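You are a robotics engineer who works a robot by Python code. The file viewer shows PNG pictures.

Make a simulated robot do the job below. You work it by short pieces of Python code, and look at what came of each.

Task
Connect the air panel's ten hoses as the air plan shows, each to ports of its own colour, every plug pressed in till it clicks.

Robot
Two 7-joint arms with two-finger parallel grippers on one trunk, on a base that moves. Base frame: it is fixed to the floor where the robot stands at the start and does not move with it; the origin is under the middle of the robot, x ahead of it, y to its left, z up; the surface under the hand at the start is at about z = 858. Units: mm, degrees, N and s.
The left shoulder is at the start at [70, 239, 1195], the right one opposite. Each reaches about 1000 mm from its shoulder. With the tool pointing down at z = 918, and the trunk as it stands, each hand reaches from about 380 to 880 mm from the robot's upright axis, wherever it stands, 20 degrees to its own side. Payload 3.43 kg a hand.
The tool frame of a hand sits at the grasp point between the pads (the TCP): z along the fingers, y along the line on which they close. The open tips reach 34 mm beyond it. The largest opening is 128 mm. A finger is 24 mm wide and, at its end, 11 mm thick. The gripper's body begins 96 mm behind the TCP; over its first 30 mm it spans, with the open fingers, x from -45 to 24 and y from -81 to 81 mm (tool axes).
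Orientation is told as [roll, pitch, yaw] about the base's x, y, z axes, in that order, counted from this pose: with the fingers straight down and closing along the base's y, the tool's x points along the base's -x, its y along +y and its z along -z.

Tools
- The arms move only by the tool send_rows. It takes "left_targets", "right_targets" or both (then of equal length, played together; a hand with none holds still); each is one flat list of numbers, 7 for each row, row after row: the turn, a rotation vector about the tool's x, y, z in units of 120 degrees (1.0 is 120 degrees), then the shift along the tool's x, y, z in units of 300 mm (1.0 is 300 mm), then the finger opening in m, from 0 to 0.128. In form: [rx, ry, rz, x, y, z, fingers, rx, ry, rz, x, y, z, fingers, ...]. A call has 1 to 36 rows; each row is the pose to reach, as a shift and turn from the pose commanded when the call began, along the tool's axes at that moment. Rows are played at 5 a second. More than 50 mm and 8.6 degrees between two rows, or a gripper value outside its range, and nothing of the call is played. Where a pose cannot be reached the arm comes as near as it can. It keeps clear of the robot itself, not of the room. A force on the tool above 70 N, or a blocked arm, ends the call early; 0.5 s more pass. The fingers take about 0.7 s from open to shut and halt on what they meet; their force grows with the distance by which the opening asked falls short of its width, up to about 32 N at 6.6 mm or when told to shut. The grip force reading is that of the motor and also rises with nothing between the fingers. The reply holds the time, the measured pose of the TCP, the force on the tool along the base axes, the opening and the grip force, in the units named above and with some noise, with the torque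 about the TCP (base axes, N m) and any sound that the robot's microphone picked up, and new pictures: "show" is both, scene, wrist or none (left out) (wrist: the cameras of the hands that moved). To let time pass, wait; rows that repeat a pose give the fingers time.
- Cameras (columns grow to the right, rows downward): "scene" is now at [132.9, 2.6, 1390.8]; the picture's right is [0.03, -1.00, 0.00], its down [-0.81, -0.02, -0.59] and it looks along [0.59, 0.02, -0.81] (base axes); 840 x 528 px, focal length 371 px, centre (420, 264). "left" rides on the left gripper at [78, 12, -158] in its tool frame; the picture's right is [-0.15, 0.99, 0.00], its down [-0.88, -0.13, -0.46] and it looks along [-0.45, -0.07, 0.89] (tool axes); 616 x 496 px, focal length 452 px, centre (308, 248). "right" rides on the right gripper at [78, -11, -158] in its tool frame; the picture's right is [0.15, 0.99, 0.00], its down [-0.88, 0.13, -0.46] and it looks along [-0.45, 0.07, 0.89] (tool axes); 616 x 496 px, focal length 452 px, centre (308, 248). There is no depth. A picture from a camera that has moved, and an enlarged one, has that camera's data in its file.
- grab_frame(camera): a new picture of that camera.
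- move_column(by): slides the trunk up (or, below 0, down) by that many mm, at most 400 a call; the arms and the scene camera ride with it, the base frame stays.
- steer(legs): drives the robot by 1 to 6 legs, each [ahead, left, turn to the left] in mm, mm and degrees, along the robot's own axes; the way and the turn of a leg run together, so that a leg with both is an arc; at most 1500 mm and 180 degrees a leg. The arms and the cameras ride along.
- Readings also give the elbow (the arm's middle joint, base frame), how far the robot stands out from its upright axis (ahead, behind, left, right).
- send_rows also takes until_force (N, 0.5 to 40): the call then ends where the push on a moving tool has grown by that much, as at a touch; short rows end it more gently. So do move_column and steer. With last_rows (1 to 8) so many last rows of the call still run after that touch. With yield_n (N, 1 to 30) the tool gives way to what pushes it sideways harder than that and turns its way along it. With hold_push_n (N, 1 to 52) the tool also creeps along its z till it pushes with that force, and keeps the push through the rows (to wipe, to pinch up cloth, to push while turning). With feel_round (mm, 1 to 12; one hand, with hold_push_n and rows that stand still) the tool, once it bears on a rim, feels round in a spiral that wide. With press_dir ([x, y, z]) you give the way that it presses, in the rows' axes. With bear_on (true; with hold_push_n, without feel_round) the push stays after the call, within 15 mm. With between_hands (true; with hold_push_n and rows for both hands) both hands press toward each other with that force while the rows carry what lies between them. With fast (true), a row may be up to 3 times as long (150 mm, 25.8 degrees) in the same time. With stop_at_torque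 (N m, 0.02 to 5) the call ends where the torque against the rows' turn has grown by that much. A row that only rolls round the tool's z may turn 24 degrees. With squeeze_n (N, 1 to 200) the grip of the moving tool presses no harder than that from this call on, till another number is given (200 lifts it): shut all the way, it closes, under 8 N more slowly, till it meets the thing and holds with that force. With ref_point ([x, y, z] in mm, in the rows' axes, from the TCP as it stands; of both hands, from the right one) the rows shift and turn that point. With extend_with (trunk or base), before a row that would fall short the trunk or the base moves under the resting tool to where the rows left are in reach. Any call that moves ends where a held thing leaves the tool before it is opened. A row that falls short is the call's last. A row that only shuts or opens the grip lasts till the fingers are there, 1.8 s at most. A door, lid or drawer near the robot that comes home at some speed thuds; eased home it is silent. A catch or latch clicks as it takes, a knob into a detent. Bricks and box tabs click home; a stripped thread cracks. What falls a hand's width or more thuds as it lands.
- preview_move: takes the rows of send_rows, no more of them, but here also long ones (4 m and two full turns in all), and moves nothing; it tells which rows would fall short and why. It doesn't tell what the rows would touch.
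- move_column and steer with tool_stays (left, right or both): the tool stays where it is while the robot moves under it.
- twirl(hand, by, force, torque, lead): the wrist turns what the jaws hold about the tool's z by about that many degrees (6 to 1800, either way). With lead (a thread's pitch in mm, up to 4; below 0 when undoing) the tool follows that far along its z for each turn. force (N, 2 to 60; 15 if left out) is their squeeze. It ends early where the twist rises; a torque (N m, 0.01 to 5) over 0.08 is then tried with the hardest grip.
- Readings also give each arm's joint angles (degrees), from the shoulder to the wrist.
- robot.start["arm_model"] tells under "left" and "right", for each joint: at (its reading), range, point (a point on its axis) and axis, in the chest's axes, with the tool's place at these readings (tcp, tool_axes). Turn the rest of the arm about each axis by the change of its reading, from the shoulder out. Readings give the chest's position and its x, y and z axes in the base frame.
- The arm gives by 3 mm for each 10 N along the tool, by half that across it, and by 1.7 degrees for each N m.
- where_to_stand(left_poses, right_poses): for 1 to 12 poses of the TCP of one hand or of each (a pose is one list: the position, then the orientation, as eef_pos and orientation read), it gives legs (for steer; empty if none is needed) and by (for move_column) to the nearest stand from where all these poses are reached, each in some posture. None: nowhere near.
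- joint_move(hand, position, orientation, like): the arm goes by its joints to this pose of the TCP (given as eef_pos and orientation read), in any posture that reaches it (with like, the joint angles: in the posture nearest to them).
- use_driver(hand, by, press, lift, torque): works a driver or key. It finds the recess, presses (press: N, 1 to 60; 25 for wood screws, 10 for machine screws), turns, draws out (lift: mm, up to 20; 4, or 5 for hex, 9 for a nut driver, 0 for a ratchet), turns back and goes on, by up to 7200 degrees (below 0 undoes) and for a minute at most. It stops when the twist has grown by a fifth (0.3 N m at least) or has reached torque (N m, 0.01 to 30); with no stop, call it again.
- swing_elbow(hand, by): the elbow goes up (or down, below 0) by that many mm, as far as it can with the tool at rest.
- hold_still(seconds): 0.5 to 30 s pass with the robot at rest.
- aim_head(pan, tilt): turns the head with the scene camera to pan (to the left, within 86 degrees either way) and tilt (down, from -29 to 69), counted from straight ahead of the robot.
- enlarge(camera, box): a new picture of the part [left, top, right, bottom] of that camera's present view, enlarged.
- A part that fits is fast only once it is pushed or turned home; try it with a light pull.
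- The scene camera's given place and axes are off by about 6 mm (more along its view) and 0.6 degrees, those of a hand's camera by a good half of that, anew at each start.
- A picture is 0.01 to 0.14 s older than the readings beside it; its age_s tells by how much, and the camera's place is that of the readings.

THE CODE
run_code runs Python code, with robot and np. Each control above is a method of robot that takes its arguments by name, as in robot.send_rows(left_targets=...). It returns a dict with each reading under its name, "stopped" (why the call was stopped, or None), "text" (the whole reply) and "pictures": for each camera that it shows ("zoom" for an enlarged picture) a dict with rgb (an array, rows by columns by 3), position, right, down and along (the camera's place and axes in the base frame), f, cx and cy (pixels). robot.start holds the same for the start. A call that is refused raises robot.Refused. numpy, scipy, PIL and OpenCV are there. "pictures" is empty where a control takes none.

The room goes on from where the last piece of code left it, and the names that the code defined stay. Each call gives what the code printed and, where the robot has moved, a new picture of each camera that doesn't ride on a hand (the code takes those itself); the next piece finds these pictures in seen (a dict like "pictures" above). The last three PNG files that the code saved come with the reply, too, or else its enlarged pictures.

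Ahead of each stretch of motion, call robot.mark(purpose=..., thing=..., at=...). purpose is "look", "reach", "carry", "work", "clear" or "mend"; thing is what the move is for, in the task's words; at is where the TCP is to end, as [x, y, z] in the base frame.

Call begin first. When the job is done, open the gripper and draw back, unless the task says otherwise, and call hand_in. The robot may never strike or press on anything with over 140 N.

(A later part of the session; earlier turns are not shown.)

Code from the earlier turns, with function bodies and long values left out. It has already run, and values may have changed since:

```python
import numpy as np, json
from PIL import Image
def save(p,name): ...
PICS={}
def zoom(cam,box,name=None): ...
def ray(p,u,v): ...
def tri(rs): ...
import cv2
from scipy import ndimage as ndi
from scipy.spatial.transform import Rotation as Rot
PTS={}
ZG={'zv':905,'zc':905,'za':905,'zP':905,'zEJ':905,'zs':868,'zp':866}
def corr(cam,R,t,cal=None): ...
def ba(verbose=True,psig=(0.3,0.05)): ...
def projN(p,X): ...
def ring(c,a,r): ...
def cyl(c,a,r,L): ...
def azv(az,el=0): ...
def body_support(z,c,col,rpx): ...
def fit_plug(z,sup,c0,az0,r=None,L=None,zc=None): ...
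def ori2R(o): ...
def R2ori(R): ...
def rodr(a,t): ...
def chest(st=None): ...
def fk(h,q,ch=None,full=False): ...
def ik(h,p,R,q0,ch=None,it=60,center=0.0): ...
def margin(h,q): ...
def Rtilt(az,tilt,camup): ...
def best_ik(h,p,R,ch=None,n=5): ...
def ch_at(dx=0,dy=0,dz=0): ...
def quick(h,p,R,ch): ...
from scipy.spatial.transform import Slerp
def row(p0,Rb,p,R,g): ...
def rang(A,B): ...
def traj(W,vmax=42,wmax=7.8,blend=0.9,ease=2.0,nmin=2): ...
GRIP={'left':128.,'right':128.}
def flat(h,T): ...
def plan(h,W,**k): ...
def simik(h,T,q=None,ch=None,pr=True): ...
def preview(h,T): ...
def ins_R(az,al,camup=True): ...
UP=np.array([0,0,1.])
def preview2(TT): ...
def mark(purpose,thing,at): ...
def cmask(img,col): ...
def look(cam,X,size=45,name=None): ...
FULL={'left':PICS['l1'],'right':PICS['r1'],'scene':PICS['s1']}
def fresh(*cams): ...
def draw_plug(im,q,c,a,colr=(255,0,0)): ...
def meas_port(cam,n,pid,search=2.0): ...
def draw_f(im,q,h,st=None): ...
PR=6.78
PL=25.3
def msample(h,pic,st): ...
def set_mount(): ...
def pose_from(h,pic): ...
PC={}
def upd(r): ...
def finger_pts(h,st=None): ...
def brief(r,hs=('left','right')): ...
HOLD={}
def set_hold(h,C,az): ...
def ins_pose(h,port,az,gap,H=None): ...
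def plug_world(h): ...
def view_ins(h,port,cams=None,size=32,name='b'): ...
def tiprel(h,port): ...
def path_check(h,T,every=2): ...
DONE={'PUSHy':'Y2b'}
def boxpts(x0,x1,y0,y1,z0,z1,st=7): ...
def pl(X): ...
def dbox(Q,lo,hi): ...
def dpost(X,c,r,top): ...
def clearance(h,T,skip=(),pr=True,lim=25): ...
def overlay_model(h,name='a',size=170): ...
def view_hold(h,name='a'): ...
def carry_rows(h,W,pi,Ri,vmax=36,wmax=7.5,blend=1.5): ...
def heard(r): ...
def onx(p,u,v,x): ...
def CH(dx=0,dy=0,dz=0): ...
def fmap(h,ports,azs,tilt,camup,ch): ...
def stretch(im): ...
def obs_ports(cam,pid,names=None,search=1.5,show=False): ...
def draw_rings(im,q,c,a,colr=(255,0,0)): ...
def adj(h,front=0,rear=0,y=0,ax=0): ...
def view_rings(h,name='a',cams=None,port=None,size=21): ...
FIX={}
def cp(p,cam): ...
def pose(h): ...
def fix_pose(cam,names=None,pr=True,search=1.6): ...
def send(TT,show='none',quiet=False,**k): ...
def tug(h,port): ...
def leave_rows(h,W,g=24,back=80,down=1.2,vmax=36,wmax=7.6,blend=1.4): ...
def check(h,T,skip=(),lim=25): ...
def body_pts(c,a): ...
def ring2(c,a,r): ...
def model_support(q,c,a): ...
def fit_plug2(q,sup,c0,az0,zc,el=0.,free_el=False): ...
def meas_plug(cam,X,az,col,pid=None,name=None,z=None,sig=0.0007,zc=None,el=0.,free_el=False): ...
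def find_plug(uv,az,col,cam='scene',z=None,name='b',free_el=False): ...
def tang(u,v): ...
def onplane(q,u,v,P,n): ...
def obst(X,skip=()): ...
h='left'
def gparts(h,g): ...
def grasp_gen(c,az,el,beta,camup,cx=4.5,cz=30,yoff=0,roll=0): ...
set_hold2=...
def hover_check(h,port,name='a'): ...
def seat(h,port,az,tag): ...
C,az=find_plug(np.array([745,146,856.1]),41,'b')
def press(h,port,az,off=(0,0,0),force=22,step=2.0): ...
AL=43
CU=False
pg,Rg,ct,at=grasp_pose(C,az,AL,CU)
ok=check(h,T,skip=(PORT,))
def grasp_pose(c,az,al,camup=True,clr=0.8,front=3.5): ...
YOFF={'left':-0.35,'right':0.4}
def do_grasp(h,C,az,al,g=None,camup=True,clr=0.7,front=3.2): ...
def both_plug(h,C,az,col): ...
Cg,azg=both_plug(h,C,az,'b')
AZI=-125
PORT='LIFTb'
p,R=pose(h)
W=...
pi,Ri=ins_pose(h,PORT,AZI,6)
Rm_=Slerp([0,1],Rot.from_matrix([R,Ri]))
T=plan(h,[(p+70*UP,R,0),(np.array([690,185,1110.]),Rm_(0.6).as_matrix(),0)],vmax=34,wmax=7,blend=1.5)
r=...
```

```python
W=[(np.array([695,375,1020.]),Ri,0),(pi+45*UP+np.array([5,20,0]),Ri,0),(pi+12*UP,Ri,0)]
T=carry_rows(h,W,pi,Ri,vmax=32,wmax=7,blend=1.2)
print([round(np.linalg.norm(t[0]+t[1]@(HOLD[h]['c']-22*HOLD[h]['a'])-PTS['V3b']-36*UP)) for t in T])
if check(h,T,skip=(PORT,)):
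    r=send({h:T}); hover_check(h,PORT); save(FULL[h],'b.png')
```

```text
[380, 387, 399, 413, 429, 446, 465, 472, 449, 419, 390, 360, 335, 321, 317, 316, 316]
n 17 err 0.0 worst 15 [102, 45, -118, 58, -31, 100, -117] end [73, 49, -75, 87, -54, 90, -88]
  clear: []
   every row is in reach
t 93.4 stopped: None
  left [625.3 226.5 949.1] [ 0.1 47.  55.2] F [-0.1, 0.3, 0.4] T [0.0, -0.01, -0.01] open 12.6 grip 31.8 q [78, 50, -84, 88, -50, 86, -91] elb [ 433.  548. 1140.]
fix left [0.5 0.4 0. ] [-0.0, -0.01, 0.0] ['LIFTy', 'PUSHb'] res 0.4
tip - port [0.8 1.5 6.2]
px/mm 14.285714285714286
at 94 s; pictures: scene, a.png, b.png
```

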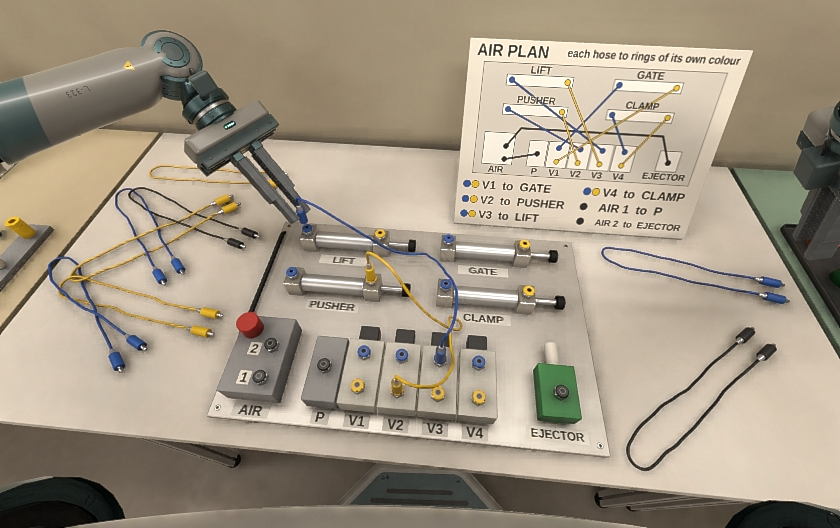

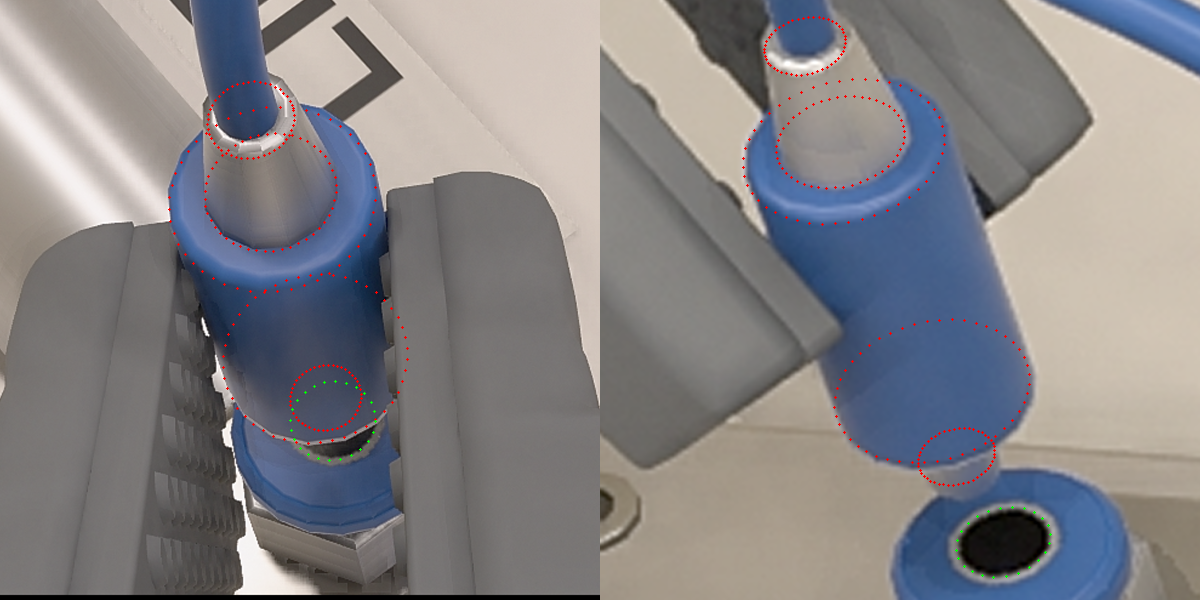

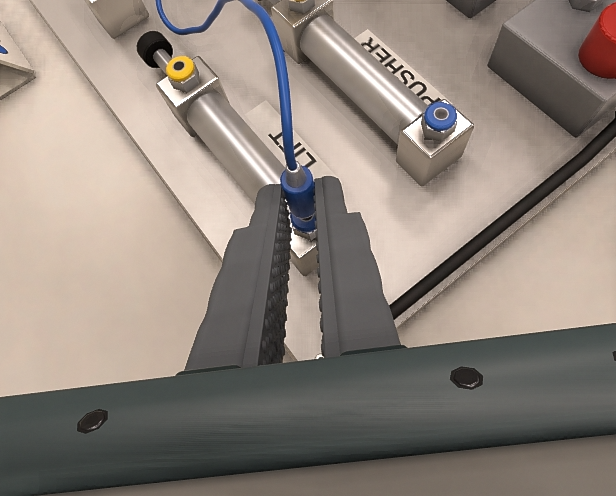

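```python
mark('work','press the blue plug into the LIFT blue port',pi-15*UP)
ok=seat(h,PORT,AZI,'B1a'); print(ok)
hover_check(h,PORT); zoom('scene',[260,190,560,420],'b')
```

```text
t 97.0 stopped: stopped in row 13 (left hand): the force on the tool changed by as much as was asked; the commanded pose now lies on the row's line, as far along as the tool got
  left [625.4 225.5 933.8] [ 0.2 48.4 54.9] F [-2.9, 0.1, 2.7] T [-0.08, 0.1, -0.08] open 12.6 grip 31.8 q [78, 49, -86, 86, -49, 85, -93] elb [ 437.  546. 1128.]
  >> heard: snap
tip - port [-0.3 -0.6 -8.4] ['heard: snap']
tug: mean force [-0.78, 1.15, -2.28] rise -0.1 []
True
fix left [ 0.5  0.2 -0.1] [0.01, 0.0, 0.02] ['LIFTy', 'PUSHb'] res 0.7
tip - port [-0.1 -0.2 -8.6]
px/mm 14.285714285714286
at 98 s; pictures: scene, a.png, b.png
```

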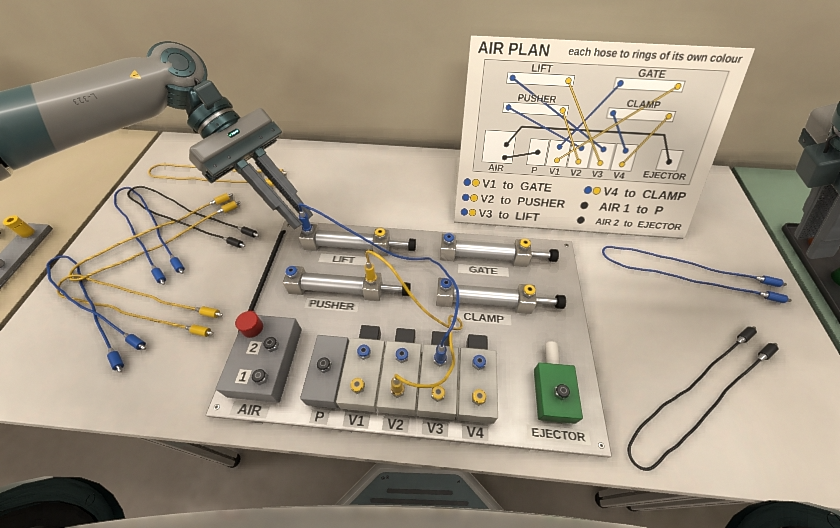

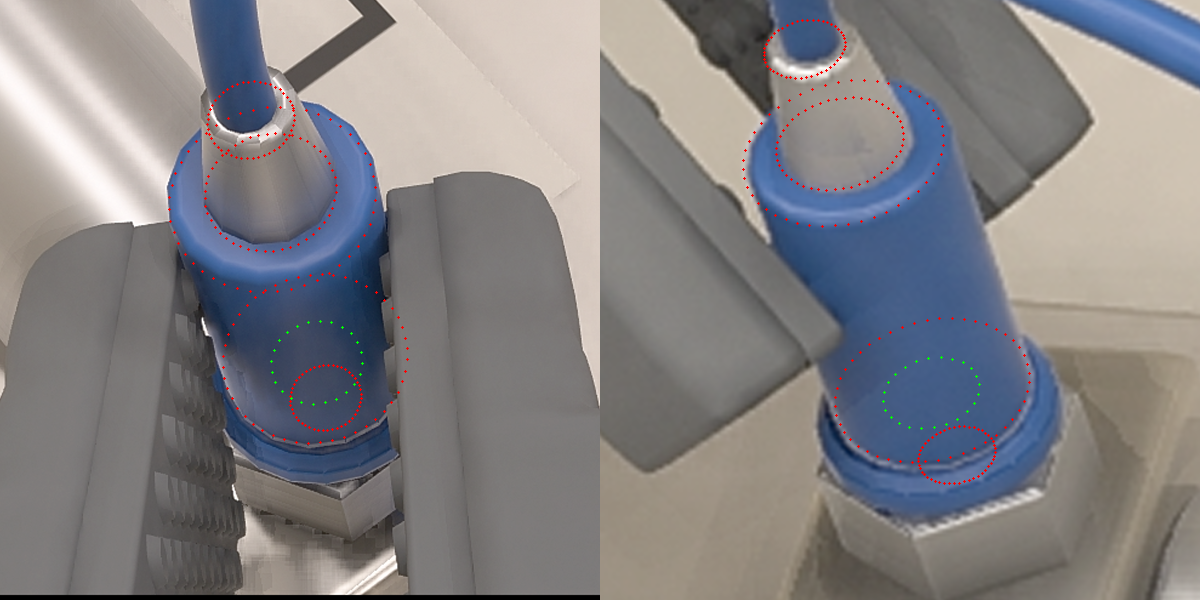

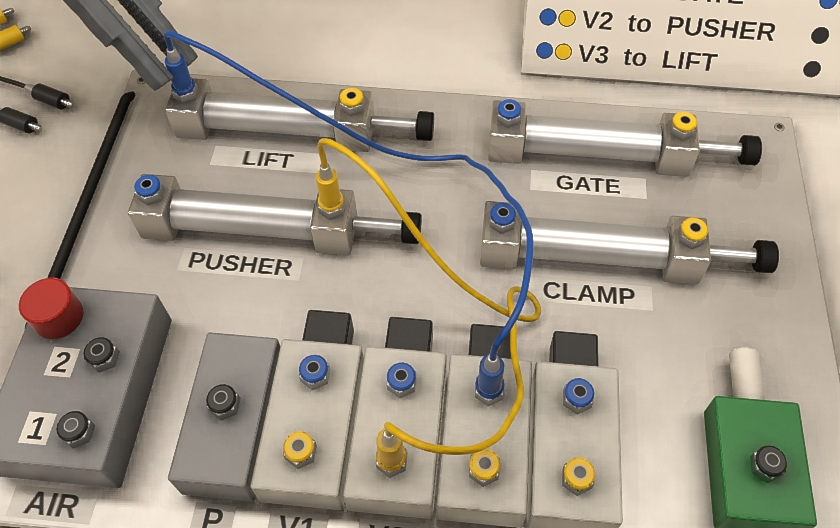

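```python
def ch_abs(x,y=0,dz=0): return np.eye(3),np.array([6.+x,y,1194.+dz])
azs=[-120,-90,-60,-30,0,30,60,90,105,120]
for dx,dz in ((70,0),(70,150),(0,150),(-100,0),(-100,150),(-200,0),(-200,150)):
    print('dx',dx,'dz',dz,azs)
    for hh in ('left','right'): fmap(hh,['V3y'],azs,40,False,ch_abs(dx,0,dz))
```

```text
dx 70 dz 0 [-120, -90, -60, -30, 0, 30, 60, 90, 105, 120]
    V3y  left   1(142, 162)      -           -           -           -           -           -        2(113,  39)   6(110,  46)  12(108,  54)
    V3y right  16(114,  55)   6(119,  41)      -           -           -           -           -           -           -           -     
dx 70 dz 150 [-120, -90, -60, -30, 0, 30, 60, 90, 105, 120]
    V3y  left  12(131, 145)   1(143, 151)      -           -           -        4(125,  53)      -        3(104,  38)   7(101,  45)  12( 99,  52)
    V3y right  16(105,  54)   7(110,  40)   1(119,  29)      -           -           -           -           -        4(139, 150)  10(133, 141)
dx 0 dz 150 [-120, -90, -60, -30, 0, 30, 60, 90, 105, 120]
    V3y  left  22(121, 137)   9(134, 151)      -           -        2(135, -19)   1(122,   2)   2(109,  15)   6( 97,  27)   9( 93,  34)  13( 90,  41)
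    V3y right  18( 96,  42)  10(104,  29)   6(115,  18)   4(128,   6)   1(140, -17)      -           -        7(136, 149)  14(129, 148)  20(123, 133)
dx -100 dz 0 [-120, -90, -60, -30, 0, 30, 60, 90, 105, 120]
    V3y  left  29(114, 134)   2(130, 169)   1(143,-130)      -        4(139, -31)  10(125, -12)   7(108,  -1)   9( 94,  10)  11( 88,  18)  13( 83,  26)
    V3y right  16( 89,  25)  13(100,  12)  12(115,   0)  13(130, -10)      -           -           -        5(131, 166)  20(123, 148)  28(115, 128)
dx -100 dz 150 [-120, -90, -60, -30, 0, 30, 60, 90, 105, 120]
    V3y  left  38(105, 123)  22(120, 149)  12(131,-144)      -       15(128, -33)  10(115, -12)   8( 99,   0)   9( 84,  11)  10( 78,  17)  12( 74,  24)
    V3y right  16( 80,  25)  13( 91,  13)  12(105,   1)  14(120, -10)  10(133, -36)      -       10(133, 156)  21(121, 150)  29(114, 138)  37(106, 118)
dx -200 dz 0 [-120, -90, -60, -30, 0, 30, 60, 90, 105, 120]
    V3y  left  48( 94, 116)  13(112, 158)  17(126,-141)  11(132, -98)  16(127, -53)  17(113, -29)  12( 95, -17)   9( 76,  -5)   8( 68,   0)   8( 61,   7)
    V3y right   9( 68,   8)  13( 83,  -5)  16(101, -15)  22(119, -28)  11(132, -54)   8(135,-103)  15(128,-146)  16(113, 155)  39(104, 132)  46( 95, 114)
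dx -200 dz 150 [-120, -90, -60, -30, 0, 30, 60, 90, 105, 120]
    V3y  left  49( 85, 107)  21(103, 150)  23(117,-144)   3(122, -95)  16(117, -50)  17(104, -30)  12( 86, -17)   8( 66,  -6)   8( 56,  -1)   7( 48,   4)
    V3y right  12( 57,   6)  13( 73,  -4)  15( 92, -15)  18(109, -29)  13(121, -51)   2(125,-110)  24(118,-147)  25(104, 146)  48( 95, 122)  52( 86, 104)
at 98 s; pictures: none, as the robot has not moved
```

```python
h='left'; AL=52; CU=True
C=PTS['Y1b'].copy(); az=-94.4
pg,Rg,ct,at=grasp_pose(C,az,AL,CU)
T=leave_rows(h,[(pg+90*UP,Rg,21.5),(pg+32*UP,Rg,21.5)],down=1.2,back=70,vmax=32)
ok=check(h,T,skip=(PORT,))
if ok:
    mark('reach','yellow hose for V3 to LIFT, first plug',pg)
    r=send({h:T}); print('target',T[-1][0]); save(FULL[h],'a.png')
    Cw,azw=find_plug(C,az,'y',cam=h,name='b'); print(Cw-C)
```

```text
n 13 err 0.0 worst 23 [82, 49, -86, 75, -46, 92, -96] end [76, 47, -84, 53, -42, 83, -96]
  clear: [(9.5, 'fing', 'LIFTblk', 0), (15.9, 'fing', 'LIFTcyl', 0)]
   every row is in reach
t 101.7 stopped: None
  left [767.5 335.7 915.2] [-0.3 52.  85.2] F [-0.3, 0.5, -0.7] T [0.0, 0.0, 0.01] open 22.1 grip 0.0 q [74, 47, -81, 55, -45, 82, -95] elb [ 445.  532. 1114.]
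target [766.3 337.8 912.5]
plug left [763.7 316.9 856.1] az -94.6 res 0.31 el 0.0
[-1.  -0.3  0. ]
at 102 s; pictures: scene, a.png, b.png
```

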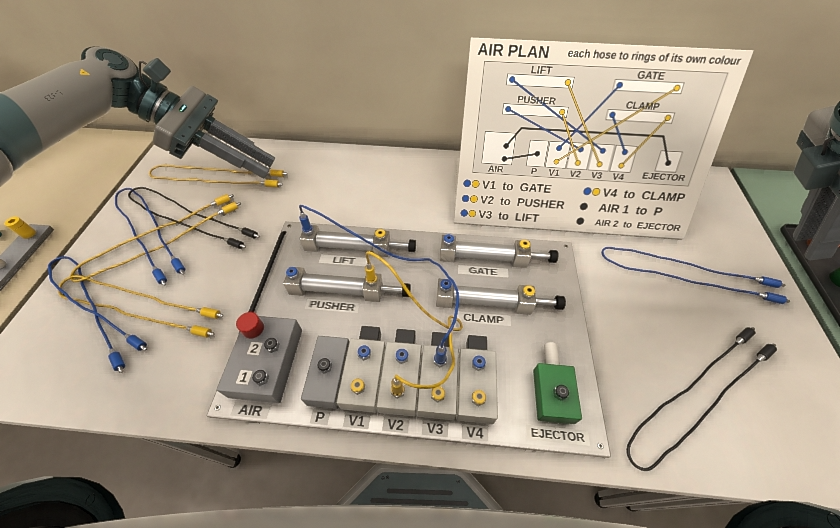

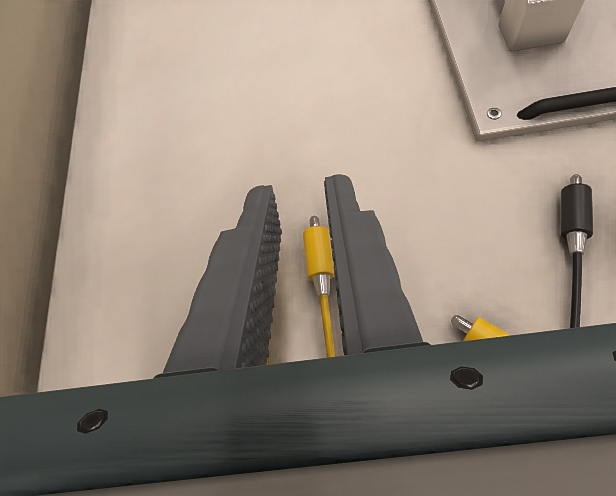

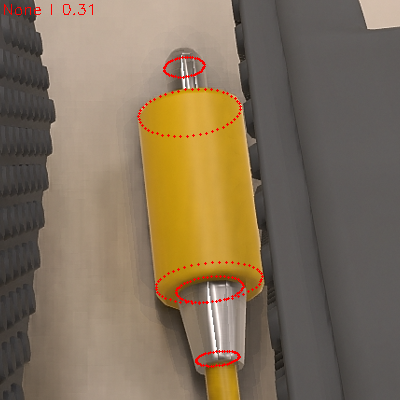

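```python
do_grasp(h,Cw,azw,AL,camup=CU); view_rings(h,'a',cams=(h,))
AZI=118; PORT='LIFTy'
p,R=pose(h); pi,Ri=ins_pose(h,PORT,AZI,6); Rm_=Slerp([0,1],Rot.from_matrix([R,Ri]))
W=[(p+90*UP,R,0),(np.array([700,130,1020.]),Rm_(0.75).as_matrix(),0),(pi+62*UP-azv(AZI)*12,Ri,0),(pi+12*UP,Ri,0)]
T=carry_rows(h,W,pi,Ri,vmax=34,wmax=7.2); check(h,T+[ins_pose(h,PORT,AZI,-9)+(0,)],skip=(PORT,),lim=60)
```

```text
t 103.5 stopped: None
  left [765.3 338.1 880.7] [-0.2 52.  85.5] F [-0.4, -0.1, 1.1] T [-0.01, 0.02, 0.01] open 12.5 grip 32.1 q [71, 46, -81, 53, -45, 82, -98] elb [ 443.  528. 1097.]
target [765.4 337.8 880.4] [-0.  52.  85.4]
hold [-6.24, 0.0, 31.48] angle 38.0
px/mm 14.285714285714286
n 23 err 0.0 worst 15 [110, -2, -124, 80, -57, 100, 6] end [103, 0, -121, 81, -64, 100, 9]
  clear: [(9.4, 'fing', 'table', 0), (11.4, 'fing', 'LIFTblk', 22), (16.9, 'fing', 'LIFTrod', 22), (17.1, 'fing', 'LIFTcyl', 22), (45.9, 'fing', 'plate', 22), (47.0, 'fing', 'archPUSHy', 19), (52.8, 'cam', 'plan', 22)]
   every row is in reach
at 104 s; pictures: scene, a.png
```

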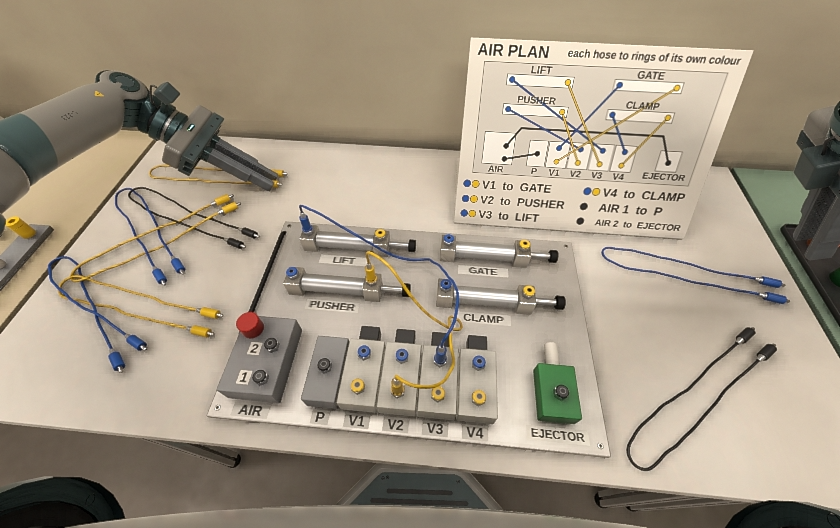

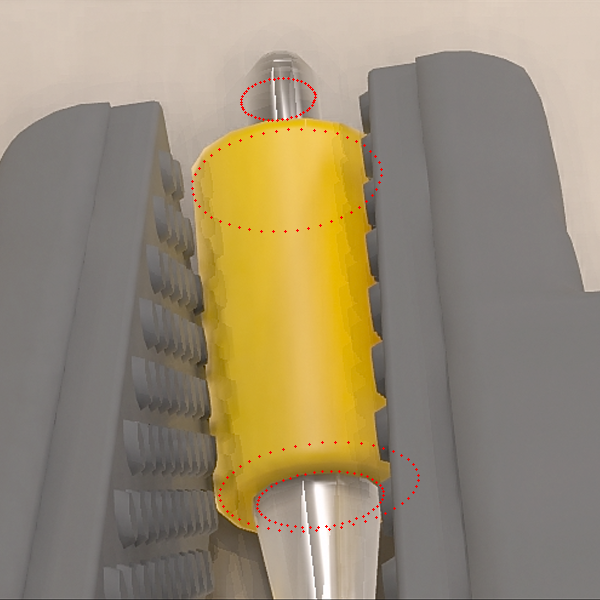

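```python
adj(h,ax=0.5)
pi,Ri=ins_pose(h,PORT,AZI,6)
T=carry_rows(h,W,pi,Ri,vmax=34,wmax=7.2)
mark('carry','yellow hose, first plug to LIFT yellow port',pi-15*UP)
r=send({h:T}); hover_check(h,PORT); save(FULL[h],'b.png')
```

```text
t 108.3 stopped: None
  left [610.6  56.1 952.8] [  0.3 -38.1 117.5] F [-0.6, 0.5, -1.2] T [-0.03, 0.03, 0.03] open 12.4 grip 32.3 q [104, 0, -121, 83, -63, 100, 10] elb [ 560.  210. 1284.]
fix left [ 0.3 -0.7 -1.3] [-0.01, -0.0, 0.0] ['LIFTy'] res 0.8
tip - port [-1.4 -0.3  4.9]
px/mm 14.285714285714286
at 108 s; pictures: scene, a.png, b.png
```

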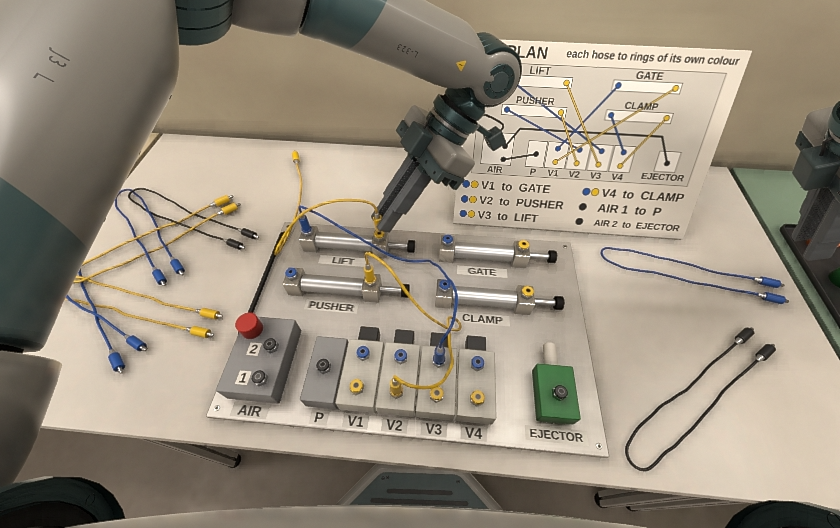

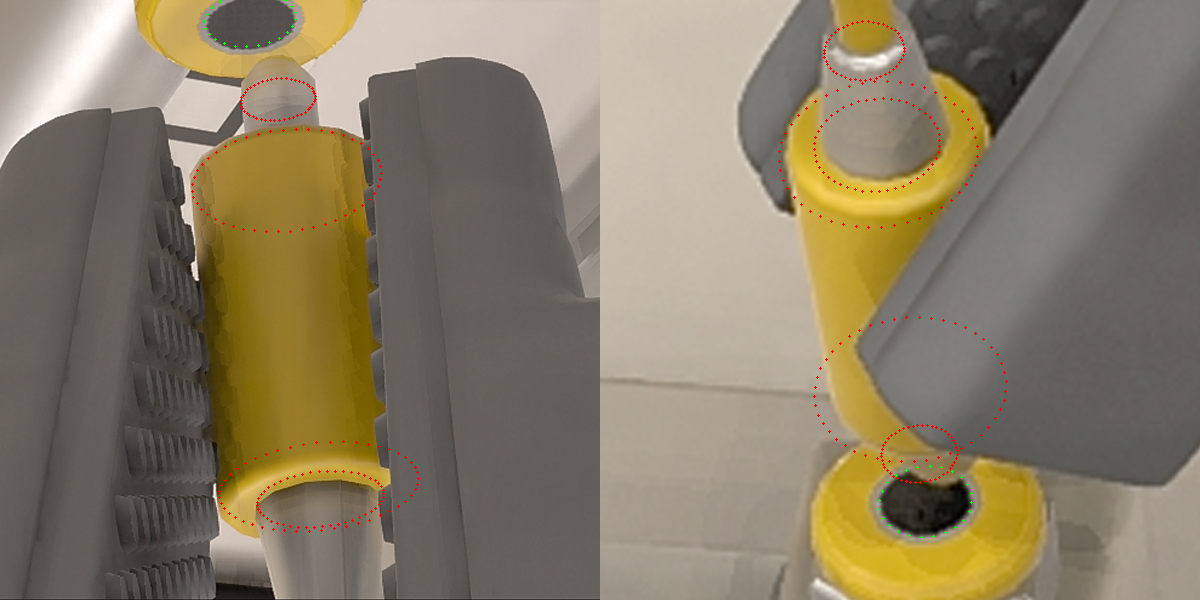

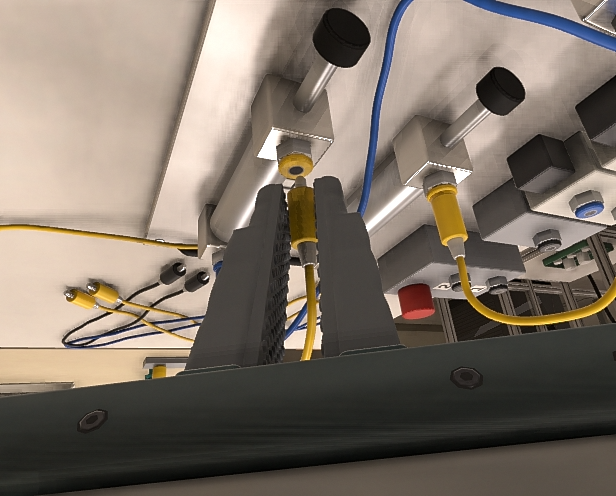

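```python
def nudge(h,d):
    p,R=pose(h); PC[h]=(p+np.array(d,float),R); f=FIX[h]; FIX[h]=(f[0],f[1],f[2]+np.array(d,float),f[3])
nudge(h,[0.44,-0.78,0.44]); print(tiprel(h,PORT))
mark('work','press the yellow plug into the LIFT yellow port',pi-15*UP)
ok=seat(h,PORT,AZI,'Y1b'); print(ok)
fix_pose('scene'); C,az=find_plug((295,157),10,'y'); zoom('scene',[230,135,440,290],'a')
```

```text
[-1.  -1.1  5.4]
t 111.5 stopped: stopped in row 13 (left hand): the force on the tool changed by as much as was asked; the commanded pose now lies on the row's line, as far along as the tool got
  left [611.9  56.2 937.4] [ -0.4 -39.3 118.4] F [0.3, 0.8, 2.8] T [0.15, 0.06, 0.01] open 12.4 grip 31.8 q [103, -1, -122, 81, -63, 100, 10] elb [ 560.  206. 1275.]
  >> heard: snap
tip - port [-0.6  1.5 -8.7] ['heard: snap']
tug: mean force [-0.04, 2.56, -1.47] rise -0.1 []
True
fix scene [ 0.3  0.3 -0.1] [-0.03, 0.04, -0.01] 19 res 7.9
plug scene [850.2 286.7 856.1] az 19.0 res 0.40 el -0.0
at 113 s; pictures: scene, b.png, a.png
```

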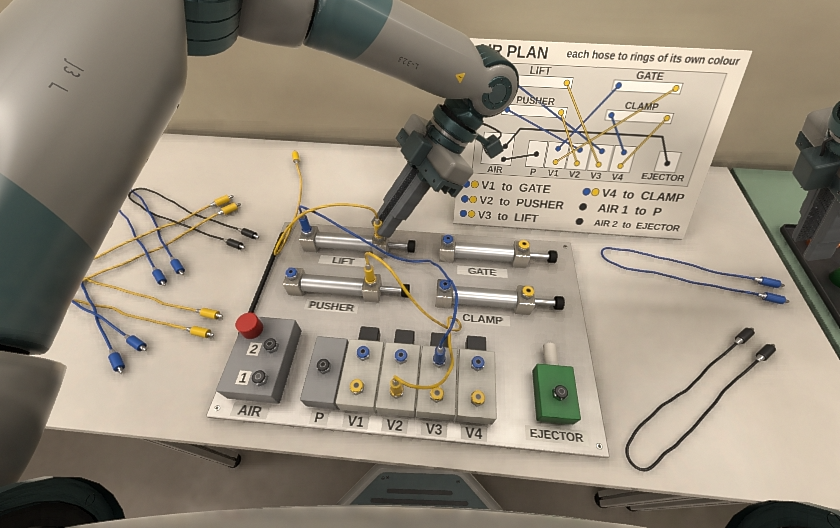

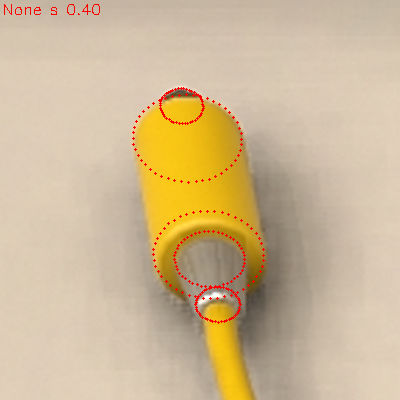

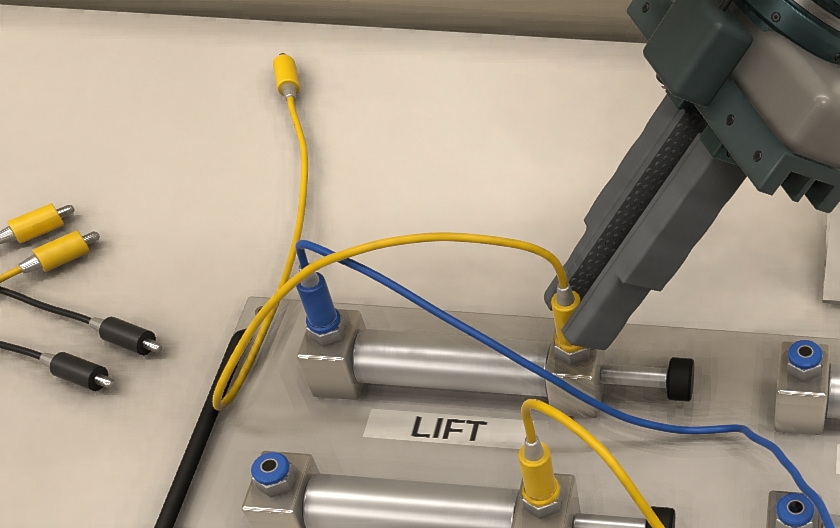

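```python
AL=48; CU=True
pg,Rg,ct,at=grasp_pose(C,az,AL,CU)
p,R=pose(h); Rm_=Slerp([0,1],Rot.from_matrix([R,Rg]))
T=leave_rows(h,[(np.array([730,110,1030.]),Rm_(0.45).as_matrix(),26),(pg+125*UP,Rg,26),(pg+70*UP,Rg,26),(pg+32*UP,Rg,26)],down=1.0,back=85,vmax=36,wmax=7.6)
ok=check(h,T+[(pg,Rg,26)],skip=(PORT,),lim=70)
q,_,_=simik(h,T+[(pg,Rg,26)],pr=False); _,_,P,_=fk(h,q,None,True); print('elbow',P[3],'wrist',P[5]); path_check(h,T,4)
```

```text
n 25 err 0.0 worst 13 [108, -6, -124, 72, -57, 102, 4] end [95, 36, -123, 99, -145, 64, 109]
  clear: [(1.0, 'fing', 'table', 24), (11.1, 'fing', 'LIFTblk', 0), (16.4, 'fing', 'LIFTrod', 0), (17.3, 'fing', 'LIFTcyl', 0), (40.7, 'body', 'archLIFTb', 24), (45.4, 'fing', 'plate', 0), (50.3, 'fing', 'archPUSHy', 0), (52.5, 'cam', 'plan', 0), (55.9, 'fing', 'PUSHblk', 0)]
   every row is in reach
elbow [ 502.9  465.5 1210.1] wrist [ 666.4  223.4 1039.8]
   tcp [611.4  55.8 936.6] low tip z 902 cam [ 675.8  -90.  1012.8]
   tcp [632.1  19.2 990.8] low tip z 956 cam [ 696.8 -126.1 1067.7]
   tcp [ 686.2   63.1 1017.6] low tip z 977 cam [ 750.3  -51.  1136.3]
   tcp [ 740.7  127.9 1027.5] low tip z 987 cam [ 777.7   51.4 1182.4]
   tcp [ 790.3  210.5 1016.3] low tip z 977 cam [ 779.3  164.4 1186.5]
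   tcp [831.8 279.9 983.9] low tip z 952 cam [ 773.8  247.6 1147.6]
   tcp [832.1 280.4 913.8] low tip z 882 cam [ 773.7  248.2 1077.4]
at 113 s; pictures: scene
```

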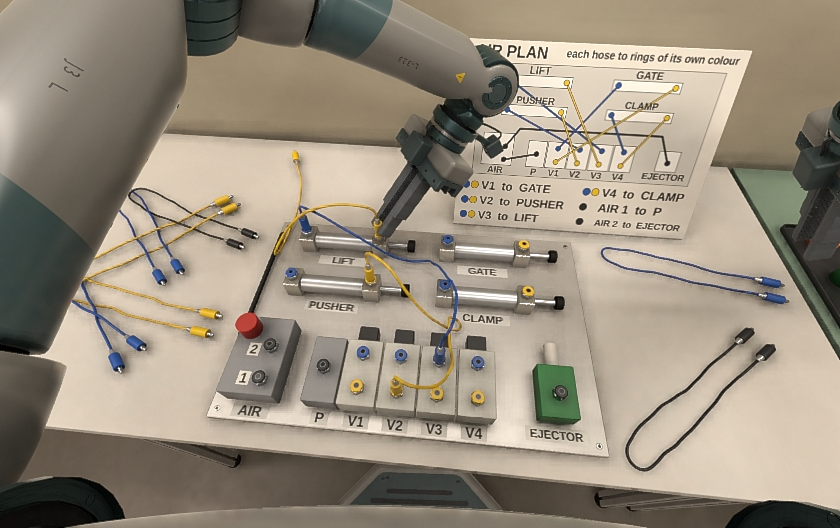

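```python
mark('reach','yellow hose for V3 to LIFT, second plug',pg)
r=send({h:T}); print('target',T[-1][0]); save(FULL[h],'a.png')
Cw,azw=find_plug(C,az,'y',cam=h,name='b'); print(Cw-C)
```

```text
t 118.0 stopped: None
  left [831.2 279.9 913.6] [   0.6   47.9 -160.7] F [-0.2, 0.3, -0.4] T [0.02, 0.02, 0.01] open 25.8 grip 0.0 q [100, 36, -125, 102, -142, 64, 109] elb [ 496.  470. 1239.]
target [832.1 280.4 913.8]
plug left [850.  287.2 856.1] az 18.8 res 0.34 el 0.0
[-0.2  0.5  0. ]
at 118 s; pictures: scene, a.png, b.png
```

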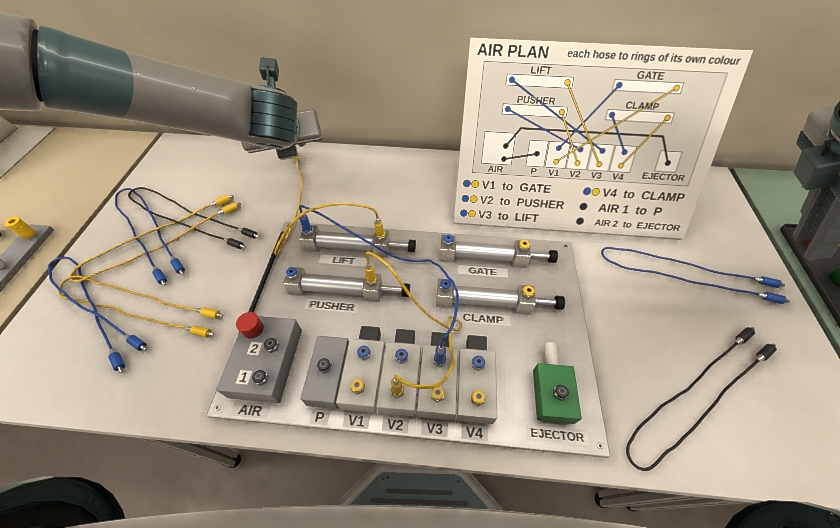

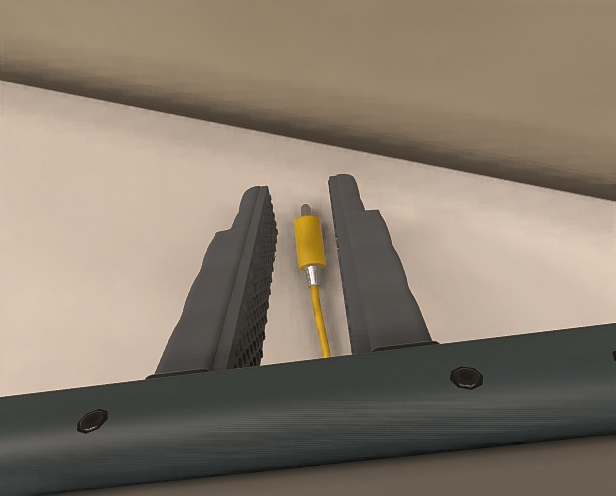

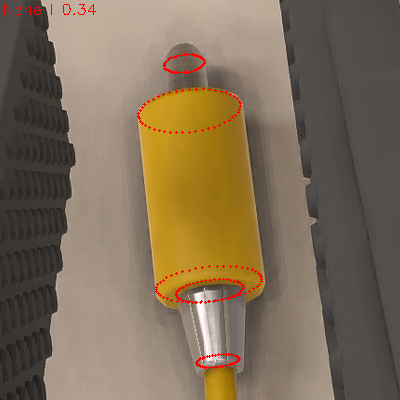

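```python
do_grasp(h,Cw,azw,AL,camup=CU); adj(h,ax=0.4); view_rings(h,'a',cams=(h,))
AZI=115; PORT='V3y'
p,R=pose(h); pi,Ri=ins_pose(h,PORT,AZI,6); Rm_=Slerp([0,1],Rot.from_matrix([R,Ri]))
ph=pi+55*UP+np.array([-22,-14,0])
W=[(p+np.array([-25,0,85]),R,0),(np.array([680,300,1110.]),Rm_(0.25).as_matrix(),0),(np.array([500,170,1110.]),Rm_(0.6).as_matrix(),0),(ph+45*UP,Ri,0),(ph,Ri,0)]
T=plan(h,W,vmax=36,wmax=7.4,blend=1.6); check(h,T,skip=(PORT,),lim=50); path_check(h,T,3)
print(preview(h,T[::2]+[T[-1],(pi,Ri,0),(pi-16*UP,Ri,0)])); clearance(h,[(pi-15*UP,Ri,0)],skip=(PORT,),lim=50)
```

```text
t 119.9 stopped: None
  left [832.1 280.9 881.7] [  -0.3   47.9 -161.4] F [-0.1, -0.4, 0.1] T [0.01, 0.03, 0.0] open 12.5 grip 31.5 q [97, 35, -125, 100, -145, 64, 110] elb [ 503.  466. 1219.]
target [831.5 280.9 881.7] [   0.    48.  -161.2]
hold [-5.9, 0.0, 31.63] angle 42.1
px/mm 14.285714285714286
n 26 err 0.0 worst 7 [103, -16, -101, 108, -48, 98, 53] end [103, -16, -101, 108, -48, 98, 53]
  clear: [(9.2, 'fing', 'table', 0), (28.0, 'fing', 'archV3b', 25), (39.9, 'fing', 'archV2y', 25), (43.9, 'body', 'archLIFTb', 0)]
   every row is in reach
   tcp [829.7 280.9 890.1] low tip z 858 cam [ 771.6  248.4 1053.8]
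   tcp [795.4 282.8 978.2] low tip z 946 cam [ 742.8  249.2 1143.4]
   tcp [ 727.2  292.9 1056.7] low tip z 1021 cam [ 703.6  250.3 1226.6]
   tcp [ 653.   280.3 1109.7] low tip z 1072 cam [ 659.5  222.8 1276.7]
   tcp [ 568.1  219.2 1110. ] low tip z 1073 cam [ 603.4  140.1 1264. ]
   tcp [ 488.2  153.4 1105.3] low tip z 1068 cam [ 543.1   50.7 1238.2]
   tcp [ 426.4   71.7 1083.6] low tip z 1046 cam [ 490.   -52.3 1192.2]
   tcp [ 365.1  -10.3 1061.6] low tip z 1026 cam [ 428.2 -153.9 1142.9]
   tcp [ 330.2  -56.9 1012.6] low tip z 979 cam [ 389.  -210.1 1078.1]
   tcp [ 330.   -57.1 1004. ] low tip z 971 cam [ 388.8 -210.3 1069.4]
every row is in reach
  clear: [(-7.4, 'fing', 'archV3b', 0), (10.7, 'fing', 'valves', 0), (11.6, 'fing', 'V3b', 0), (18.1, 'fing', 'V4y', 0), (28.1, 'fing', 'archV2y', 0), (33.2, 'fing', 'V2y', 0), (33.7, 'fing', 'V4b', 0), (43.7, 'fing', 'plate', 0), (43.8, 'fing', 'V2b', 0)]
at 120 s; pictures: scene, a.png
```

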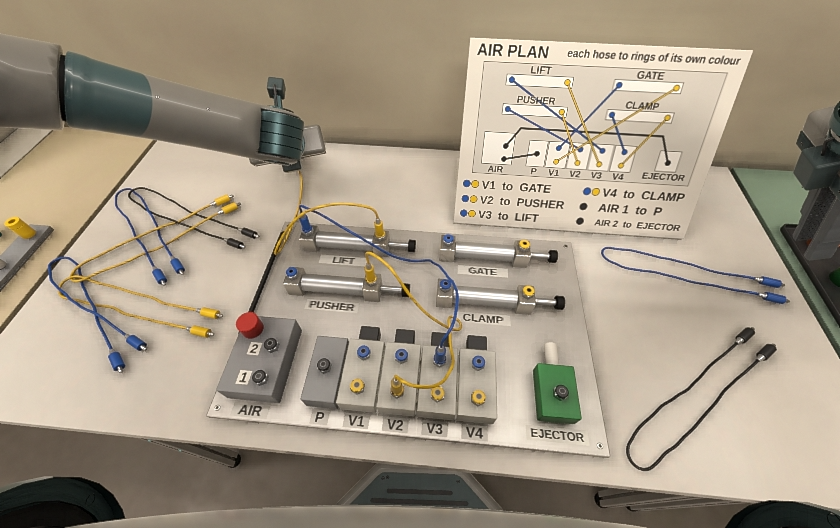

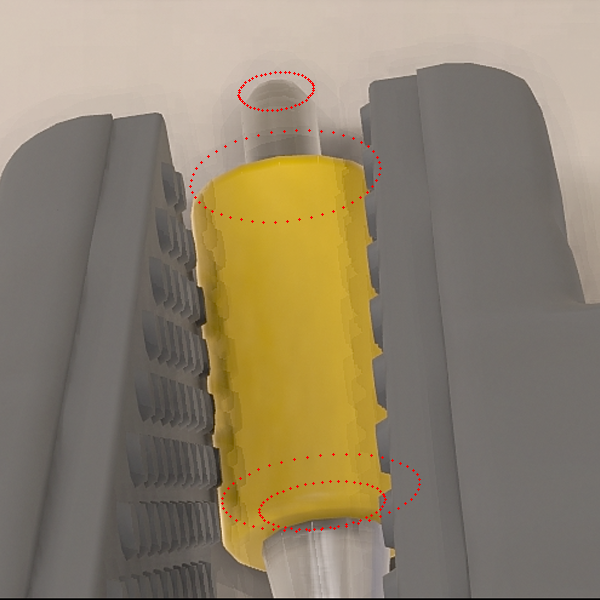

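```python
def auto_ax(h,col):
    C_,a_=plug_world(h); z=look(h,C_+a_*3,21); q=cp(z,h); v=q['position']-C_; m=v-a_*(v@a_); m/=np.linalg.norm(m); s_=np.cross(a_,m)
    f=cv2.GaussianBlur(z['rgb'].astype(np.float32),(0,0),1.0); ss=np.arange(4,19,0.05); E=[]
    for ang in (-0.35,-0.15,0,0.15,0.35):
        U=projN(q,C_+np.outer(ss,a_)+(m*np.cos(ang)+s_*np.sin(ang))*(PR-0.1))
        c=np.stack([ndi.map_coordinates(f[...,k],[U[:,1]-.5,U[:,0]-.5],order=1) for k in range(3)],1)
        if col=='k': g=c.mean(1)
        else: n=c/c.sum(1,keepdims=True); g=np.linalg.norm(n-np.median(n[:40],0),axis=1)
        d=ndi.gaussian_filter1d(g,3,order=1); E.append(ss[d.argmax()])
    e=float(np.median(E))-PL/2; print('axial offset %.2f'%e,np.round(np.array(E)-PL/2,1)); adj(h,ax=e); return e
auto_ax(h,'y')
AZI=111
pi,Ri=ins_pose(h,PORT,AZI,6); Rm_=Slerp([0,1],Rot.from_matrix([R,Ri]))
ph=pi+50*UP+np.array([-22,-12,0])
W=[(p+np.array([-25,0,85]),R,0),(np.array([680,300,1110.]),Rm_(0.25).as_matrix(),0),(np.array([500,170,1110.]),Rm_(0.6).as_matrix(),0),(ph+45*UP,Ri,0),(ph,Ri,0)]
T=plan(h,W,vmax=36,wmax=7.4,blend=1.6)
pv=preview(h,T[::2]+[T[-1],(pi,Ri,0),(pi-16*UP,Ri,0)]); print(pv)
if pv.startswith('every'):
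    mark('carry','yellow hose, second plug to V3 yellow port',pi-15*UP)
    r=send({h:T}); fix_pose('scene'); fix_pose(h); save(FULL[h],'a.png'); zoom('scene',[250,190,580,430],'b'); print(tiprel(h,PORT))
```

```text
axial offset -1.80 [-1.9 -1.8 -1.8 -1.8 -1.9]
every row is in reach
t 126.3 stopped: None
  left [327.9 -54.8 996.8] [  0.  -42.2 111. ] F [-0.6, -0.5, 0.6] T [-0.03, -0.03, 0.03] open 12.5 grip 31.4 q [111, -19, -108, 109, -45, 90, 44] elb [ 512.   71. 1335.]
fix scene [-0.  -0.1  0. ] [0.01, 0.01, 0.0] 16 res 2.0
fix left [ 1.  -0.3 -0.4] [0.0, -0.01, 0.0] ['V1b', 'V1y', 'V4y', 'P'] res 0.6
[-21.5 -11.3  55.3]
at 126 s; pictures: scene, a.png, b.png
```

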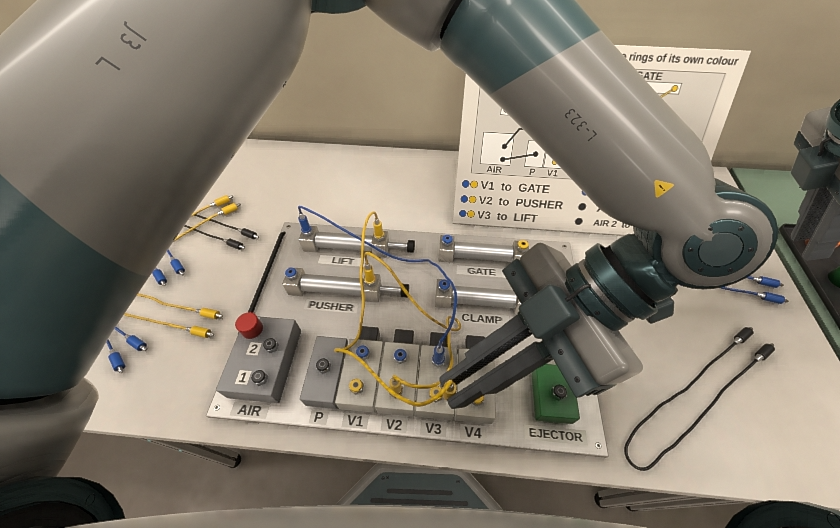

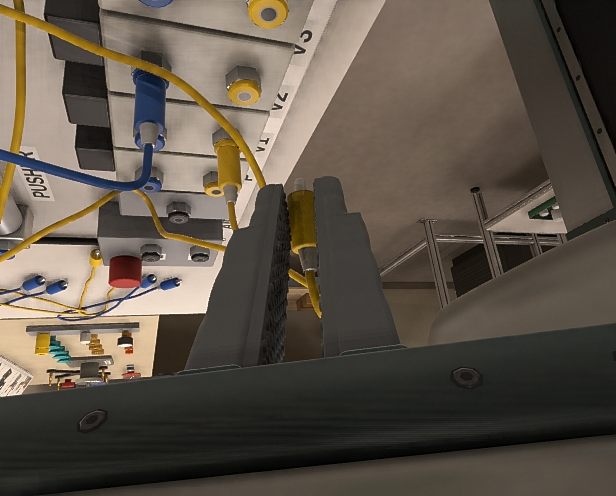

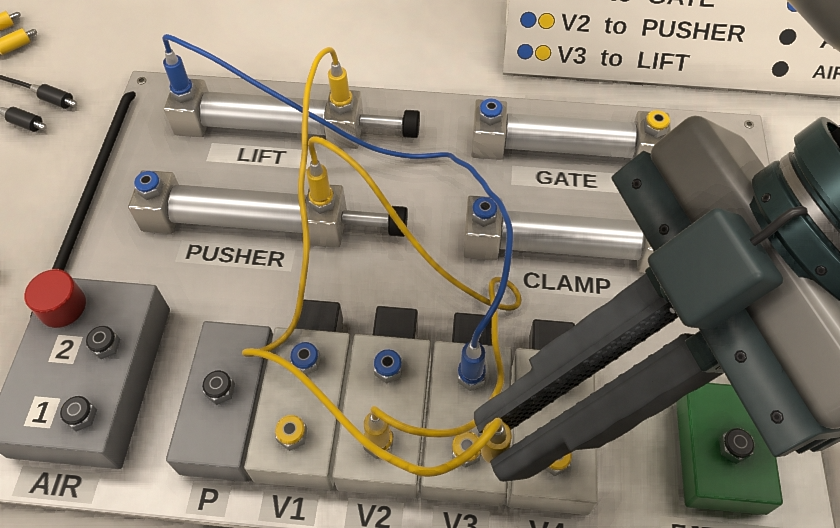

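```python
def stereo(qa,PA,qb,PB,zr=(850,1080)):
    PB=np.array(PB,float); t=np.linspace(0,len(PB)-1,300); B=np.c_[np.interp(t,range(len(PB)),PB[:,0]),np.interp(t,range(len(PB)),PB[:,1])]
    out=[]
    for u in PA:
        o,d=ray(qa,*u); s=np.arange(40,900,0.5); X=o+np.outer(s,d); X=X[(X[:,2]>zr[0])&(X[:,2]<zr[1])]
        D=np.linalg.norm(projN(qb,X)[:,None]-B[None],axis=2).min(1); i=D.argmin(); out.append(X[i]); print(u,X[i],'miss px %.1f'%D[i])
    return np.array(out)
qb=cp(PICS['b'],'scene'); qa=cp(FULL[h],h)
H2=stereo(qa,[(100,48),(140,62),(180,85),(220,120),(245,152),(260,182)],qb,[(375,410),(395,424),(420,431),(445,433),(470,428),(490,415),(499,395),(498,360),(494,320)])
print('rel V3y',H2-PTS['V3y'])
H1=stereo(qa,[(10,258),(50,232),(100,200),(140,190),(160,230),(190,242),(220,248)],qb,[(304,200),(305,260),(303,310),(295,338),(270,350),(246,352),(280,362),(315,390),(345,425),(380,458),(420,470),(460,462)])
print({n:PTS[n] for n in ('V1b','V1y','P','V2b')})
```

```text
(100, 48) [408.3 -38.  897.4] miss px 0.2
(140, 62) [391.3 -38.3 903.2] miss px 0.3
(180, 85) [373.5  33.2 851.9] miss px 0.0
(220, 120) [356.2 -34.2 928.6] miss px 0.1
(245, 152) [344.5 -28.1 941.1] miss px 0.1
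(260, 182) [335.2 -12.  947.6] miss px 0.2
rel V3y [[ 66.8 -18.3  -4. ]
 [ 49.8 -18.6   1.8]
 [ 32.   53.  -49.6]
 [ 14.7 -14.5  27.1]
 [  3.   -8.3  39.6]
 [ -6.3   7.7  46.1]]
(10, 258) [472.7  84.1 951.1] miss px 0.7
(50, 232) [452.4  83.3 934.1] miss px 0.9
(100, 200) [424.9  84.  910.2] miss px 0.0
(140, 190) [401.5 101.3 892.1] miss px 0.2
(160, 230) [386.9  94.4 927. ] miss px 0.1
(190, 242) [367.2  79.8 942.1] miss px 0.4
(220, 248) [349.4  60.4 954.2] miss px 0.2
{'V1b': array([394. ,  81.1, 901.5]), 'V1y': array([348.2,  84. , 901.5]), 'P': array([374.2, 131.9, 901.6]), 'V2b': array([390.7,  29.2, 901.5])}
at 126 s; pictures: none, as the robot has not moved
```

```python
def slide_in(h,port,az,off,gap=6,vmax=14):
    pi,Ri=ins_pose(h,port,az,gap); p,R=pose(h); o=np.array([off[0],off[1],0.])
    top=pi+o; top[2]=max(pi[2]+12,p[2]-8)
    return plan(h,[(top,Ri,0),(pi+o+UP*1.5,Ri,0),(pi,Ri,0)],vmax=vmax,ease=1.5,blend=0.7)+[(pi,Ri,0)]
T=slide_in(h,PORT,AZI,(-27,-11)); check(h,T,skip=(PORT,))
r=send({h:T}); hover_check(h,PORT); save(FULL[h],'b.png'); zoom('scene',[310,300,520,432],'c')
```

```text
n 9 err 0.0 worst 4 [110, -19, -107, 109, -46, 91, 45] end [103, -17, -111, 107, -53, 92, 44]
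  clear: [(-4.8, 'fing', 'archV3b', 8), (17.5, 'fing', 'V3b', 8), (21.6, 'fing', 'archV2y', 7), (23.9, 'fing', 'valves', 8)]
   every row is in reach
t 128.2 stopped: None
  left [350.6 -44.  946.7] [ -0.3 -41.8 111.3] F [-0.1, -0.5, 0.3] T [0.04, 0.0, -0.06] open 12.5 grip 31.6 q [105, -18, -112, 108, -52, 90, 44] elb [ 530.   82. 1284.]
fix left [ 0.7 -0.3 -1. ] [0.0, -0.01, 0.01] ['V1b', 'V3y', 'V4y'] res 0.9
tip - port [ 1.1 -0.7  4.3]
px/mm 14.285714285714286
at 128 s; pictures: scene, a.png, b.png, c.png
```

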